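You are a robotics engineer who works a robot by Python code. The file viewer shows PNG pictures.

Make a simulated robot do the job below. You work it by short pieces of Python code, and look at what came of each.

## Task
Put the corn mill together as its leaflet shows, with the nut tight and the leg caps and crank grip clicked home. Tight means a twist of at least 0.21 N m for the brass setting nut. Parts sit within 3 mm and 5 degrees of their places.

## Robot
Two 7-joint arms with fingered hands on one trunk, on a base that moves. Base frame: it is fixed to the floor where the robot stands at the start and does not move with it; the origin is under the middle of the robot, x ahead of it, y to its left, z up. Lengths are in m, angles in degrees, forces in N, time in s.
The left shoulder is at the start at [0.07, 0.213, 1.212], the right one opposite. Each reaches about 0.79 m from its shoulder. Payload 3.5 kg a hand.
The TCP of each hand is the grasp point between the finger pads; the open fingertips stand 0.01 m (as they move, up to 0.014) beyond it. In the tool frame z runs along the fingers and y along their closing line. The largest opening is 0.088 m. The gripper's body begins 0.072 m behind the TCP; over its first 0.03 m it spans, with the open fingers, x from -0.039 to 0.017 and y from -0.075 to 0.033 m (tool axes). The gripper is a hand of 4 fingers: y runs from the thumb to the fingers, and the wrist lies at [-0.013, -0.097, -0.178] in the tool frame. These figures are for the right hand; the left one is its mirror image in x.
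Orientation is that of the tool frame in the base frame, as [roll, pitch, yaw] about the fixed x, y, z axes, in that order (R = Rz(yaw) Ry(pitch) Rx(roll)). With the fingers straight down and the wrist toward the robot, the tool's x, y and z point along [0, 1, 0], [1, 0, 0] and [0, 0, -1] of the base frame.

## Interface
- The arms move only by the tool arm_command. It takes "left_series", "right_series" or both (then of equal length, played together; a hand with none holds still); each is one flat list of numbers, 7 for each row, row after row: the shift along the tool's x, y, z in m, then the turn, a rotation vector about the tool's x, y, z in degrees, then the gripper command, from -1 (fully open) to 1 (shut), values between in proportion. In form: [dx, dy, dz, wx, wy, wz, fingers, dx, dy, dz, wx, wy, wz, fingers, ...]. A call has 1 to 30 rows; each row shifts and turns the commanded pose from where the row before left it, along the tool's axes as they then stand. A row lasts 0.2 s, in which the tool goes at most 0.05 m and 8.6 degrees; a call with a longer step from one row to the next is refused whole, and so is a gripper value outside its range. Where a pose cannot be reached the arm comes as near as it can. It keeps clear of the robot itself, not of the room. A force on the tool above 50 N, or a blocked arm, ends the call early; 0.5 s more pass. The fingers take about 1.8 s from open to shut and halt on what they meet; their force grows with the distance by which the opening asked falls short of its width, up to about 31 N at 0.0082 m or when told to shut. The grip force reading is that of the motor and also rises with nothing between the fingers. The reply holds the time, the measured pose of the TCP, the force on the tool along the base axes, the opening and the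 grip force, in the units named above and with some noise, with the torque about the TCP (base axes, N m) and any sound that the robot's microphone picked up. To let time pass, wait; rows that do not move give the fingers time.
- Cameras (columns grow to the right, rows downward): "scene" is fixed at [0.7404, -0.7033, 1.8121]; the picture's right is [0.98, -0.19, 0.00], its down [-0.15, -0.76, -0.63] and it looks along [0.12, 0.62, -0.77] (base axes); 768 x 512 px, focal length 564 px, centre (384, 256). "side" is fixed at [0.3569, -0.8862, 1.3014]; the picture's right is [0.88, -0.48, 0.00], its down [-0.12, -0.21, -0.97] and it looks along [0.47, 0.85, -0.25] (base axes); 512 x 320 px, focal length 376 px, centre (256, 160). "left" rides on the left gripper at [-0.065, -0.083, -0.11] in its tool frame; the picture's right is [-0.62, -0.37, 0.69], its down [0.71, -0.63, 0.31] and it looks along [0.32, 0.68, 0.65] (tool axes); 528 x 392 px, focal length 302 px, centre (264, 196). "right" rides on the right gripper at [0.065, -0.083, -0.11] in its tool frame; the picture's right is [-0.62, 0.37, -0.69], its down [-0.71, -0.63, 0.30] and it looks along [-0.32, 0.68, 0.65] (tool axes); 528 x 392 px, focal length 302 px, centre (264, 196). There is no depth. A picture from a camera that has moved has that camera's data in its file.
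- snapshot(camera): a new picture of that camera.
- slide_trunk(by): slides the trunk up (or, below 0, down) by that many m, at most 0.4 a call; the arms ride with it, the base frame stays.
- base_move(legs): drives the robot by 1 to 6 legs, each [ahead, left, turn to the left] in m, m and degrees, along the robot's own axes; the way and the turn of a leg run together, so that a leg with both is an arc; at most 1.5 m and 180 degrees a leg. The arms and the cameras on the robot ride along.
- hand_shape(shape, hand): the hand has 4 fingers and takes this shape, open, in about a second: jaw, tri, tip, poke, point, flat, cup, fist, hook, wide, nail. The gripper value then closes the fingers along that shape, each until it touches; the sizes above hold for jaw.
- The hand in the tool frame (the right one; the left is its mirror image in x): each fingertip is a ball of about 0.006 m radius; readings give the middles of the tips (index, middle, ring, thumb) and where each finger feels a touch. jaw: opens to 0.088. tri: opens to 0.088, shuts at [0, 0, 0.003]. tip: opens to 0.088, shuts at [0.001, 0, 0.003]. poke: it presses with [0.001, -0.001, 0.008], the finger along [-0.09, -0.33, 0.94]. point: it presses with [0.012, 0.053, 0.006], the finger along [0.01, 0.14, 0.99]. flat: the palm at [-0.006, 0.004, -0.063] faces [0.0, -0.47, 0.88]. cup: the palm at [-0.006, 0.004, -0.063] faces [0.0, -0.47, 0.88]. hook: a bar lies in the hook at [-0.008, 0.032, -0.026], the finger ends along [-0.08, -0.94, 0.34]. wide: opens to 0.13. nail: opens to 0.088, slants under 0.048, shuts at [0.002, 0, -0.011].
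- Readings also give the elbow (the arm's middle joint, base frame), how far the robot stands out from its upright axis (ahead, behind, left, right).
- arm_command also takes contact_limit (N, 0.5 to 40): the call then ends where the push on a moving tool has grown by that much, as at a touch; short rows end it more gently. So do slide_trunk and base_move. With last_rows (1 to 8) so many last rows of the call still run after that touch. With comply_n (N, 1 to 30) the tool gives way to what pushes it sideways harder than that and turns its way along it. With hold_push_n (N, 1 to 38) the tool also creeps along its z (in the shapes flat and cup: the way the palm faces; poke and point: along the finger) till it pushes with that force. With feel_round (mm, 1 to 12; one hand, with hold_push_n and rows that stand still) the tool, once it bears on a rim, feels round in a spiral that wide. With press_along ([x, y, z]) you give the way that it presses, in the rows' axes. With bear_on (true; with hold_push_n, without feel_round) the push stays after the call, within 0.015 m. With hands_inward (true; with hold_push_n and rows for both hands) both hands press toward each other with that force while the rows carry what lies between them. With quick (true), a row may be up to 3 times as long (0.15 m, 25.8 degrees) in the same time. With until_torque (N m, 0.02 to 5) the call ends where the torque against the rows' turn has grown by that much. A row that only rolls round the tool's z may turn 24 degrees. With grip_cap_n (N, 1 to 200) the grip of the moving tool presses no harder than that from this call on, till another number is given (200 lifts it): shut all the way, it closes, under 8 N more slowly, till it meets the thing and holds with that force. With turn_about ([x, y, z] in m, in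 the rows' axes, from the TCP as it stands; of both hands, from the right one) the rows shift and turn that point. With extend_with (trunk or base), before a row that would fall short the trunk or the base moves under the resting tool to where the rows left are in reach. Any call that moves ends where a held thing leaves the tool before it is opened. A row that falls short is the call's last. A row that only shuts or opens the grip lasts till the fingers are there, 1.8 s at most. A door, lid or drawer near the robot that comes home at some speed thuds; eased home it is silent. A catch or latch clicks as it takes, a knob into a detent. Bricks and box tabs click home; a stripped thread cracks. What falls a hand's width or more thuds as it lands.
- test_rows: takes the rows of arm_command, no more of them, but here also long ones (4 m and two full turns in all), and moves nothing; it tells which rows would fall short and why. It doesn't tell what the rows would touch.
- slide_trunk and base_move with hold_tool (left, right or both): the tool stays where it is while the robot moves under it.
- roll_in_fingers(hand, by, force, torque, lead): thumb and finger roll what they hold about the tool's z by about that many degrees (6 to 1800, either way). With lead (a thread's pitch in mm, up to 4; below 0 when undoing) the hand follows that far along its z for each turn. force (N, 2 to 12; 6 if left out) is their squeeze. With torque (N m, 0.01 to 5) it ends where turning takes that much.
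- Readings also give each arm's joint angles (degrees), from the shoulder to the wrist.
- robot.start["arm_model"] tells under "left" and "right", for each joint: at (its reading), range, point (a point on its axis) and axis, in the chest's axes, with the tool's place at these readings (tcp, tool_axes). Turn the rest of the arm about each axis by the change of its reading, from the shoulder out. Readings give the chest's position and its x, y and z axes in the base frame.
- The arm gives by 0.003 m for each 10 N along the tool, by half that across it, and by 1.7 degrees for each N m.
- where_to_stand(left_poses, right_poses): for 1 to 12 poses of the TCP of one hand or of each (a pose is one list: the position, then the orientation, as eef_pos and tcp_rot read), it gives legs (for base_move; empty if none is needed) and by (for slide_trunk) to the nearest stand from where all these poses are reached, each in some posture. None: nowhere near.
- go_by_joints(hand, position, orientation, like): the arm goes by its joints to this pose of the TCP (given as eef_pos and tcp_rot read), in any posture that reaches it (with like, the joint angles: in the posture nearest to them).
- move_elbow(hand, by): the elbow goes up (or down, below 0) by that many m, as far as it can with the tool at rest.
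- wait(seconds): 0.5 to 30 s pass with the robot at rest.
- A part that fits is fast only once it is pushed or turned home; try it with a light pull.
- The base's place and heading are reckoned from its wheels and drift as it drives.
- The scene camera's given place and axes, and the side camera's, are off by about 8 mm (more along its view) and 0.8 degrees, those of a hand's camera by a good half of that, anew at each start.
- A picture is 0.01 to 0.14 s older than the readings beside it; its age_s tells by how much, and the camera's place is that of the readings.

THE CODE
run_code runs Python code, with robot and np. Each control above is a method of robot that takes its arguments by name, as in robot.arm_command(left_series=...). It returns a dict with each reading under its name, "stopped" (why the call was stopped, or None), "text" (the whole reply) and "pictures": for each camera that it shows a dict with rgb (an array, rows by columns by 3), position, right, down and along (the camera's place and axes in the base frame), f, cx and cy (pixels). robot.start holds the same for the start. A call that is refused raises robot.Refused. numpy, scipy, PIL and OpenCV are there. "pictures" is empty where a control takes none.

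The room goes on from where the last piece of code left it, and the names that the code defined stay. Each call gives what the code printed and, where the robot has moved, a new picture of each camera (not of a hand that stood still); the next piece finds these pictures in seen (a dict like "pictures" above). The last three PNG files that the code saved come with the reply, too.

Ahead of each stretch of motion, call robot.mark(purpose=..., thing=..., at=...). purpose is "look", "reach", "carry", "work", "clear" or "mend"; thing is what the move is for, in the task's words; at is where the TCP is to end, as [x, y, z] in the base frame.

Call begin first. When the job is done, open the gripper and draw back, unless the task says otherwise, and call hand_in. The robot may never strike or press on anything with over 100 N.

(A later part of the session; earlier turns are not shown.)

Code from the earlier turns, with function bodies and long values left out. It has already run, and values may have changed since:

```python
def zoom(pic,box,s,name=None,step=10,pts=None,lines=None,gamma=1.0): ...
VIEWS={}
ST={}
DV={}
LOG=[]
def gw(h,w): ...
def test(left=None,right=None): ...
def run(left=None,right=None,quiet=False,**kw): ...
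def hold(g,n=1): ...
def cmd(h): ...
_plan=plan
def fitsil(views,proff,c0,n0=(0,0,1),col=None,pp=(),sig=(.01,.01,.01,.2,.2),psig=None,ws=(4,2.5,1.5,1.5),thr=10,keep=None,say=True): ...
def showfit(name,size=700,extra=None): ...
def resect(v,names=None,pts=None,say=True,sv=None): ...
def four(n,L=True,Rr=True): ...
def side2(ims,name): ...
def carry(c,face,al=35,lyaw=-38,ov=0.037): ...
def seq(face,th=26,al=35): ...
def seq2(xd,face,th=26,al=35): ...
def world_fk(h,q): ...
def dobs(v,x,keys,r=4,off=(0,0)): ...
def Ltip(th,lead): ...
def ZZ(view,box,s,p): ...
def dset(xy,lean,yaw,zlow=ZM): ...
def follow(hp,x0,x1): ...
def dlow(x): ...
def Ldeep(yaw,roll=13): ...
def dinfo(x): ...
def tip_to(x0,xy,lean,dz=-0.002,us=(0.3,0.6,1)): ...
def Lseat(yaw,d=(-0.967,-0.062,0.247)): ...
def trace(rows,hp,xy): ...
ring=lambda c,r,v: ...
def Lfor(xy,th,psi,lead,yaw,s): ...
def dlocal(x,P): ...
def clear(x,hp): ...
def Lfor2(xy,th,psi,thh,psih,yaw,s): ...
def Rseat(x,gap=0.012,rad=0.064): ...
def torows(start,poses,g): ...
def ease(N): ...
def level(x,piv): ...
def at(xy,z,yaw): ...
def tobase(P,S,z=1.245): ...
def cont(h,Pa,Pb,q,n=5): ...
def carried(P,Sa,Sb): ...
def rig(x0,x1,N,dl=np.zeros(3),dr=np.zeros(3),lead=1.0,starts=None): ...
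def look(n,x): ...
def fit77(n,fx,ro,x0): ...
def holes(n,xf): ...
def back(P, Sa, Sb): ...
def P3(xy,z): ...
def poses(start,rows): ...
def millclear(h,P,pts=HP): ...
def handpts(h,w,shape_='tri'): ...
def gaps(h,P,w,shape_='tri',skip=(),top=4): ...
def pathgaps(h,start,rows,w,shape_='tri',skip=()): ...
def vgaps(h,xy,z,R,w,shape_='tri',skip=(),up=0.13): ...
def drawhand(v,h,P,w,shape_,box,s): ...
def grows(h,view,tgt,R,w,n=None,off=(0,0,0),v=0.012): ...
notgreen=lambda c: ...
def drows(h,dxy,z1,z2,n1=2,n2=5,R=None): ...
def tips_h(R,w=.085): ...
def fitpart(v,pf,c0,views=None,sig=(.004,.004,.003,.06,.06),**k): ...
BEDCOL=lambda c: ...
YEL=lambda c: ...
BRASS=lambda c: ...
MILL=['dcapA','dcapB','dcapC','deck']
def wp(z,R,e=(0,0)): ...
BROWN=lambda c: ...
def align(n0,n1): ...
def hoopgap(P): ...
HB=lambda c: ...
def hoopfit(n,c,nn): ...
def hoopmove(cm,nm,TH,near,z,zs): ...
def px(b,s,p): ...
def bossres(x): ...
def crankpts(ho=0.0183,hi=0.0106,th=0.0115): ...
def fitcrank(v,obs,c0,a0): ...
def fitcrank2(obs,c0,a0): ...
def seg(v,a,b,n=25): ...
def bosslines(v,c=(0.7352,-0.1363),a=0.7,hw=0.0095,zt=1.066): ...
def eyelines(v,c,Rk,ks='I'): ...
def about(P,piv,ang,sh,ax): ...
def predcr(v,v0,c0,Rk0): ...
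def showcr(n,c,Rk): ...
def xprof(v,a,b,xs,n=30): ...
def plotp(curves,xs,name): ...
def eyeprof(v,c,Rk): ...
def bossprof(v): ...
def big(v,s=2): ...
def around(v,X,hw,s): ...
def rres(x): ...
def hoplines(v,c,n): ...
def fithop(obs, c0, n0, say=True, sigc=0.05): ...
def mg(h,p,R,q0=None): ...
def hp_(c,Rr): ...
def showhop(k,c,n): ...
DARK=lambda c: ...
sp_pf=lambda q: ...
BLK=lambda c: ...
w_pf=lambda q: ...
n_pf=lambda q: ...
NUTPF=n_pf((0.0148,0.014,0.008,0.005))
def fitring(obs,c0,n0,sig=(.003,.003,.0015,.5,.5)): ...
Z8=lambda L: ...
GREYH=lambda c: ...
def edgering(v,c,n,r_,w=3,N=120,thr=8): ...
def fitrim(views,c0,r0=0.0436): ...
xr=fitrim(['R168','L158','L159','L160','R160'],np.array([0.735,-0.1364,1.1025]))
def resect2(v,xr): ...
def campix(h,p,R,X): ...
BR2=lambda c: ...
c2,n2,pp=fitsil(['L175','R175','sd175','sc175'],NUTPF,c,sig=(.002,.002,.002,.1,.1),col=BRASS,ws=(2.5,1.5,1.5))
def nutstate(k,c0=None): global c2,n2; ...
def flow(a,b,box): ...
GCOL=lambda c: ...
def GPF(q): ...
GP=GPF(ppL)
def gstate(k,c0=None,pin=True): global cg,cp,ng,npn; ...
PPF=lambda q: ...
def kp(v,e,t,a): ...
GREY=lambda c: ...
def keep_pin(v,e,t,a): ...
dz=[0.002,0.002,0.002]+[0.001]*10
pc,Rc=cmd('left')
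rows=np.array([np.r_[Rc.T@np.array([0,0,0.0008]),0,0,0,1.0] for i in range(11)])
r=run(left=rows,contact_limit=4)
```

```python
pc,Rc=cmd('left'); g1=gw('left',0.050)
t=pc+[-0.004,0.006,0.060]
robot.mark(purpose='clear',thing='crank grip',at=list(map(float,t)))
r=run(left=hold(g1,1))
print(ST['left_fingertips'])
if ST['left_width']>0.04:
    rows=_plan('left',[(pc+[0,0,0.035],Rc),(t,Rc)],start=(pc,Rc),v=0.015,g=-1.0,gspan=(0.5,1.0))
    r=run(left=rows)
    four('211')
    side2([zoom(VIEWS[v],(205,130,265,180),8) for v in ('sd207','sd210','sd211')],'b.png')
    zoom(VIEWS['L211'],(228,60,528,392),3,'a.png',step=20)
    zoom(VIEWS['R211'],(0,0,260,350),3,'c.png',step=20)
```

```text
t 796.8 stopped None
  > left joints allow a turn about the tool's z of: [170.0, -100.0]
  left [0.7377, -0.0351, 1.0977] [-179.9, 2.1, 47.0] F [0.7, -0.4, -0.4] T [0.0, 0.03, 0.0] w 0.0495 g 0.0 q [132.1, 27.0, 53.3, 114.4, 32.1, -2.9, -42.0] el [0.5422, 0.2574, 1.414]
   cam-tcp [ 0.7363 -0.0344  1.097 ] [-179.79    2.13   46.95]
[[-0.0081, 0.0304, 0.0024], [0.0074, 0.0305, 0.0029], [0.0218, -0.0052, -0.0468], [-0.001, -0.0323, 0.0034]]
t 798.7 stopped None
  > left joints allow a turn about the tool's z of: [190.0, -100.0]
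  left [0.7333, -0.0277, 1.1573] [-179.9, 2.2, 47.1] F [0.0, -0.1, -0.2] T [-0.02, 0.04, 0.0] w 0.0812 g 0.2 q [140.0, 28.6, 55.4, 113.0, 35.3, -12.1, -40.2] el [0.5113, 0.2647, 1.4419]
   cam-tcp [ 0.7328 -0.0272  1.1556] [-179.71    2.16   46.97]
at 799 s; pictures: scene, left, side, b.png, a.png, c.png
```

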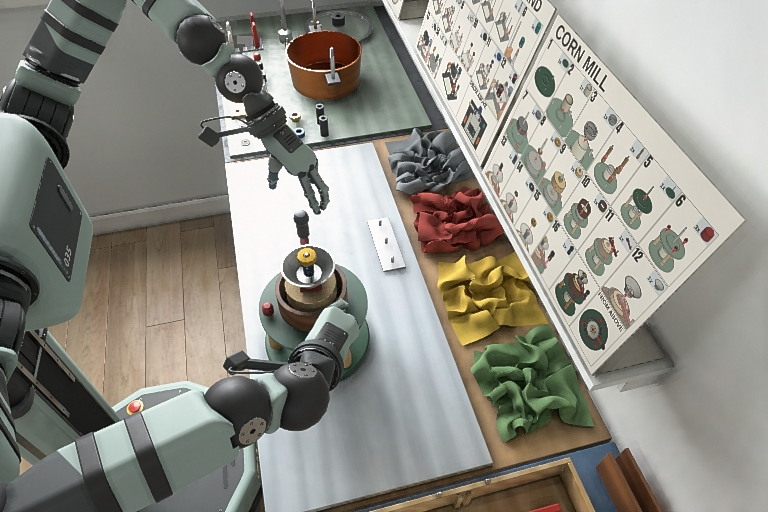

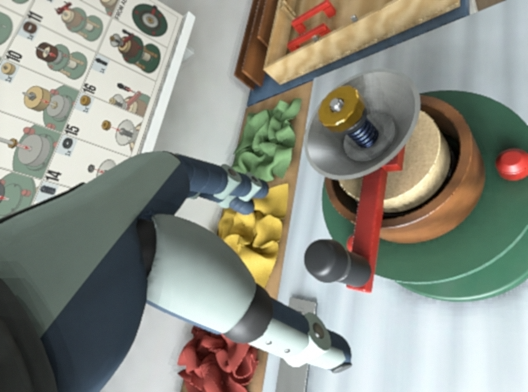

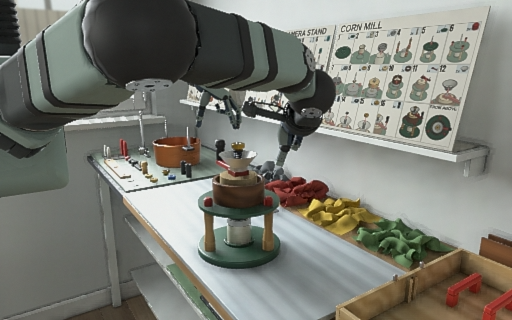

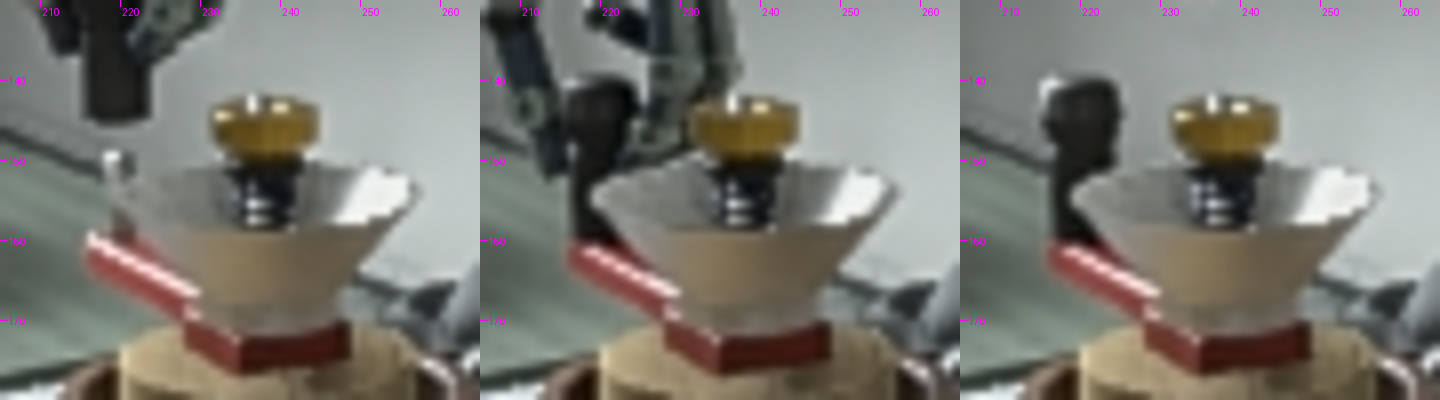

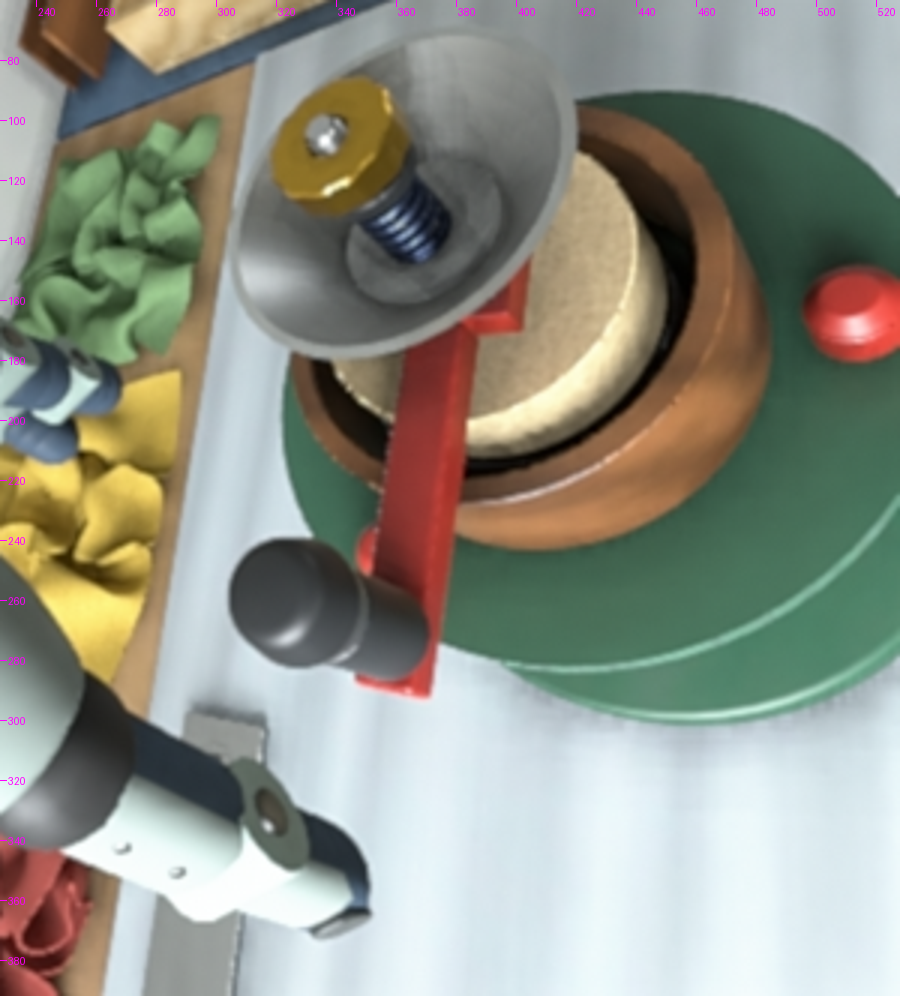

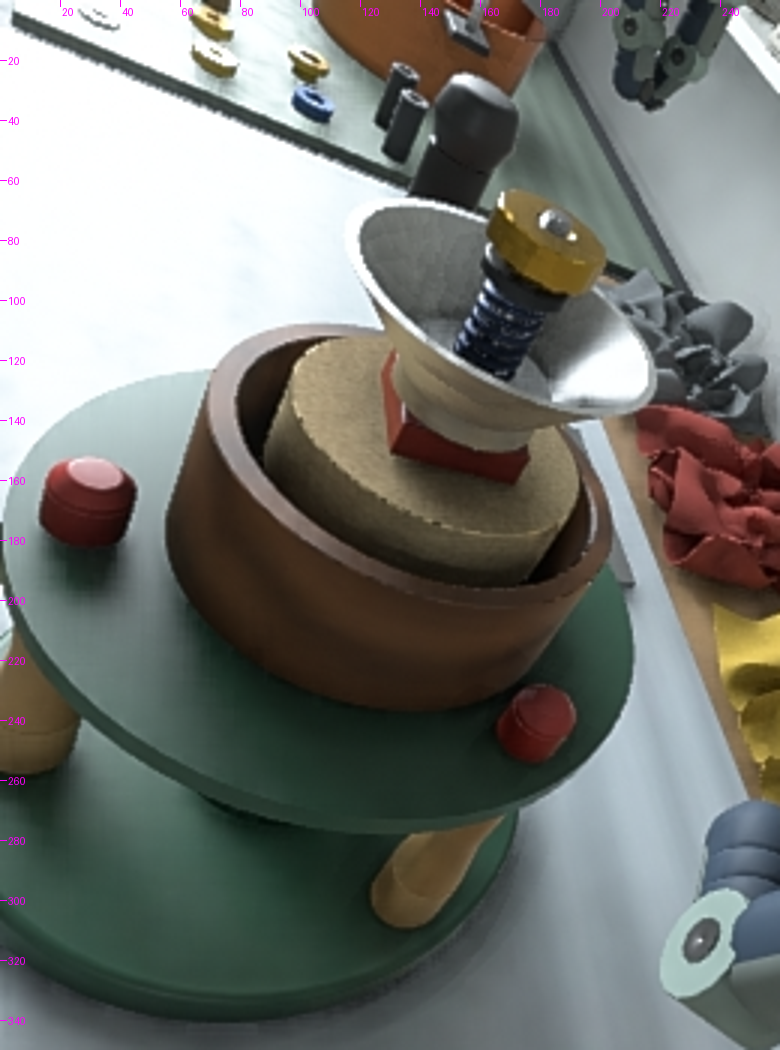

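```python
k='211'; v='L'+k
resect(v,MILL,say=False); resect2(v,xr); DV['R'+k]=DV['R174'].copy(); resect2('R'+k,xr)
GC2=lambda c:(c.max(-1)<125)&(c.max(-1)-c.min(-1)<22)
cg,ng,_=fitsil([v,'R'+k,'sd'+k,'sc'+k],GP,np.array([0.7362,-0.0365,1.0665]),sig=(.002,.002,.003,.1,.1),col=GC2,ws=(3,2,1.5,1.5))
showfit('a.png',size=400)
c2_,n2_,pp=fitsil([v,'R'+k,'sd'+k,'sc'+k],NUTPF,c2,sig=(.002,.002,.003,.1,.1),col=BRASS,ws=(3,2,1.5,1.5))
print('xr',xr)
# crank arm's end corners before and after
side2([zoom(VIEWS['L207'],(325,255,385,310),10),zoom(VIEWS['L211'],(330,250,390,305),10)],'b.png')
side2([zoom(VIEWS['L211'],(60,0,200,130),6,step=20),zoom(VIEWS['sc211'],(545,255,655,355),7,step=20)],'c.png')
```

```text
L211 [ 0.6 -2.6 -1.6] [-0.13 -0.04 -0.07] [(89, 0.24), (22, 0.19), (68, 0.75), (88, 0.11)]
R211 [-0.1 -0.2 -1.5] [-0.1   0.01  0.04] [(74, 0.55), (72, 0.13), (62, 0.49), (79, 0.31)]
c [ 0.7366 -0.0367  1.0668] lean [-0.94 -0.08] pp [] +- [0.18 0.28 0.25 0.3  0.39]
    {'L211': (122, 0.18), 'R211': (37, 0.28), 'sd211': (33, 0.31), 'sc211': (57, 0.24)}
c [ 0.7357 -0.1364  1.1133] lean [-0.68 -0.02] pp [] +- [0.18 0.15 0.12 0.84 0.75]
    {'L211': (107, 0.27), 'R211': (63, 0.24), 'sd211': (18, 0.19), 'sc211': (44, 0.39)}
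xr [ 0.7346 -0.1362  1.104   0.0091  0.0213  0.0434]
at 799 s; pictures: a.png, b.png, c.png
```

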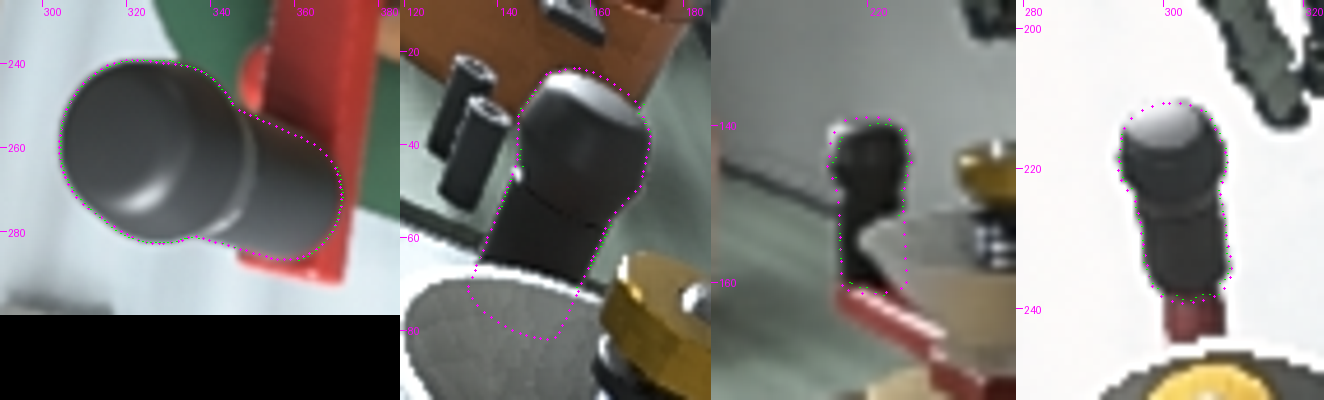

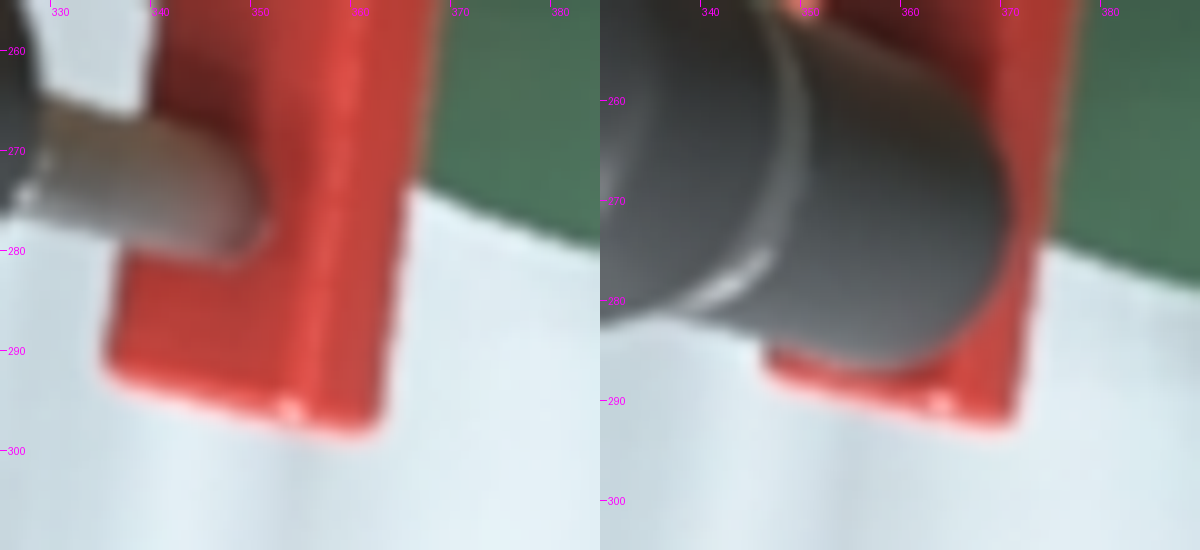

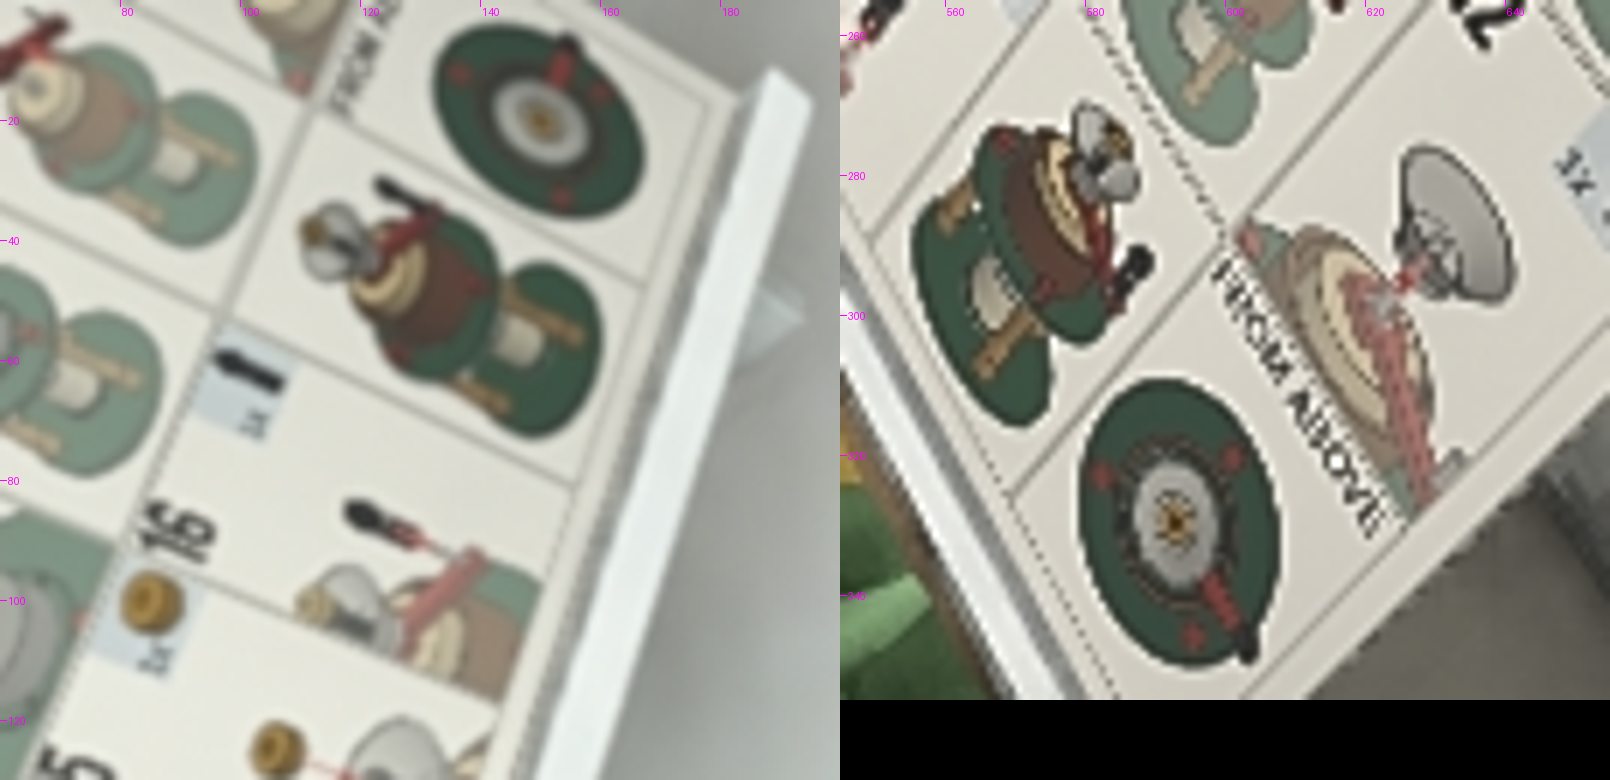

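```python
pl,Rl=cmd('left'); pr,Rr0=cmd('right')
tl=np.array([0.665,0.13,1.19]); tr_=np.array([0.66,-0.385,1.18])
rl=_plan('left',[(pl+[-0.012,0.04,0.02],Rl),(tl,Rl)],start=(pl,Rl),n=10,g=-1.0)
rr=_plan('right',[(pr+[-0.012,-0.03,0.02],Rr0),(tr_,Rr0)],start=(pr,Rr0),n=10,g=-1.0,gspan=(0.1,0.9))
print(len(rl),len(rr),pathgaps('left',(pl,Rl),rl,0.088,'tri',skip=('grip',)))
tt=test(left=rl,right=rr)
if 'every row is in reach' in tt['text'] and 'short' not in tt['text']:
    robot.mark(purpose='clear',thing='corn mill',at=list(map(float,tl)))
    r=run(left=rl,right=rr)
    four('212')
    side2([zoom(VIEWS['sc212'],(235,190,415,390),4,step=20),zoom(VIEWS['sd212'],(180,120,300,280),5,step=20)],'a.png')
```

```text
10 10 [(62, 'hopr', 0), (66, 'cpin', 0), (76, 'hopl', 0), (77, 'spindle', 0), (84, 'spr2', 0)]
TEST every row is in reach
left fingertips at the last pose, as now bent (base frame): [[0.695, 0.091, 1.187], [0.706, 0.101, 1.185], [0.676, 0.151, 1.236], [0.629, 0.163, 1.189]]
right fingertips at the last pose, as now bent (base frame): [[0.674, -0.371, 1.197], [0.665, -0.407, 1.214], [0.675, -0.419, 1.215], [0.644, -0.407, 1.184]]
t 801.2 stopped None
  > left joints allow a turn about the tool's z of: [170.0, -170.0]
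  > right joints allow a turn about the tool's z of: [300.0, -160.0]
  left [0.6662, 0.1293, 1.1896] [-179.9, 2.2, 47.1] F [-0.2, -0.2, 0.4] T [0.01, 0.05, 0.0] w 0.0822 g 0.1 q [154.6, 62.6, 54.8, 126.2, 55.1, -23.6, -58.7] el [0.4093, 0.3972, 1.3771]
   cam-tcp [0.666  0.1304 1.1886] [-179.85    2.26   47.  ]
t 801.2 stopped None
  > left joints allow a turn about the tool's z of: [170.0, -170.0]
  > right joints allow a turn about the tool's z of: [300.0, -160.0]
  right [0.6595, -0.3858, 1.1795] [163.4, -15.5, 144.5] F [0.0, -0.3, -0.7] T [0.0, -0.03, 0.0] w 0.0822 g 0.0 q [156.8, 86.8, 48.4, 104.3, 65.8, -46.1, -97.9] el [0.3589, -0.5725, 1.2681]
   cam-tcp [ 0.6588 -0.3844  1.1789] [163.45 -15.41 144.42]
at 802 s; pictures: scene, right, left, side, a.png
```

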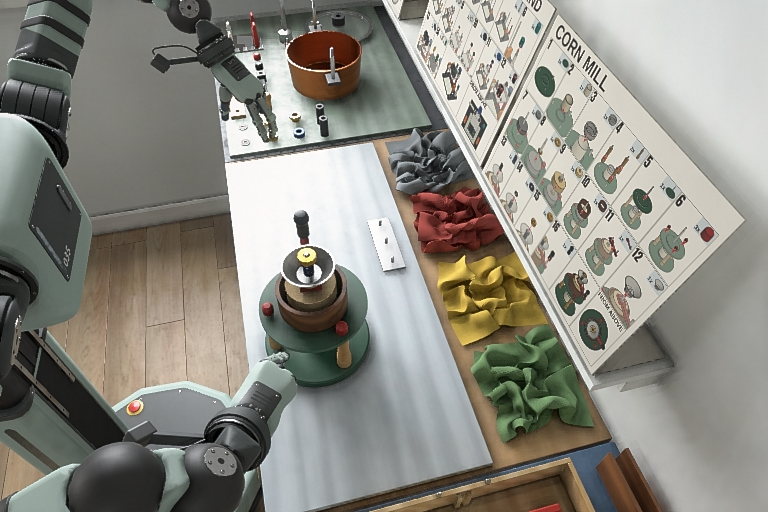

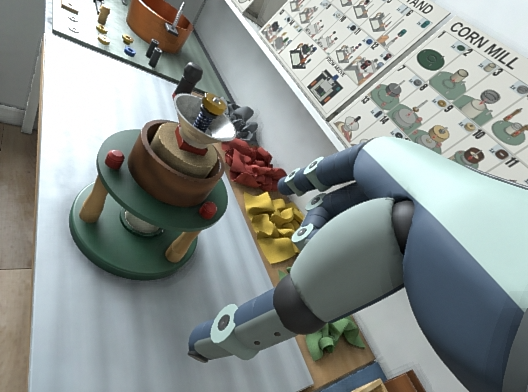

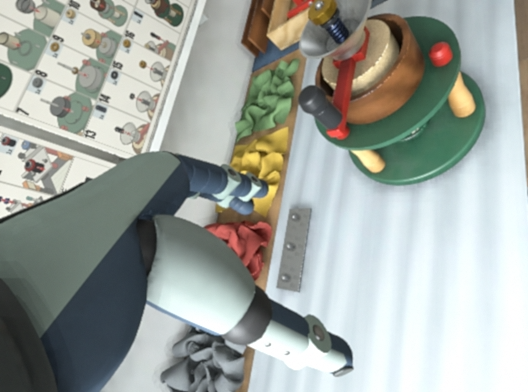

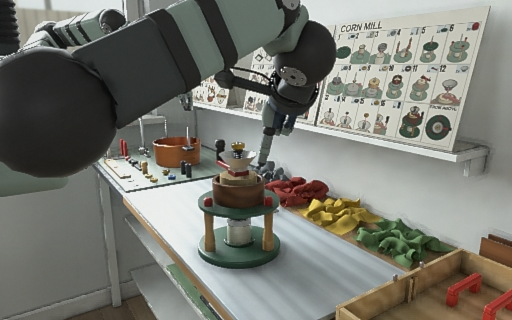

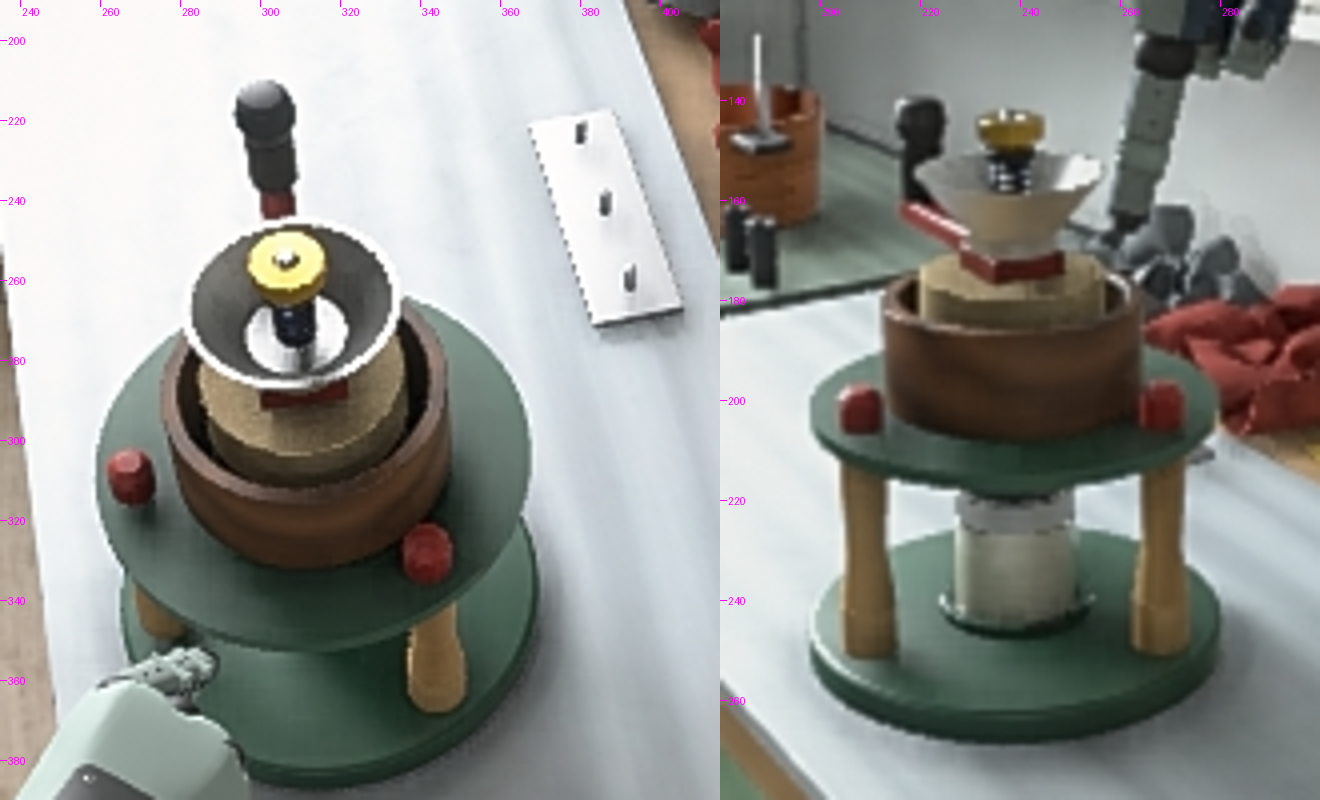

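Request:
hand_in()

```text
Handed in.
```

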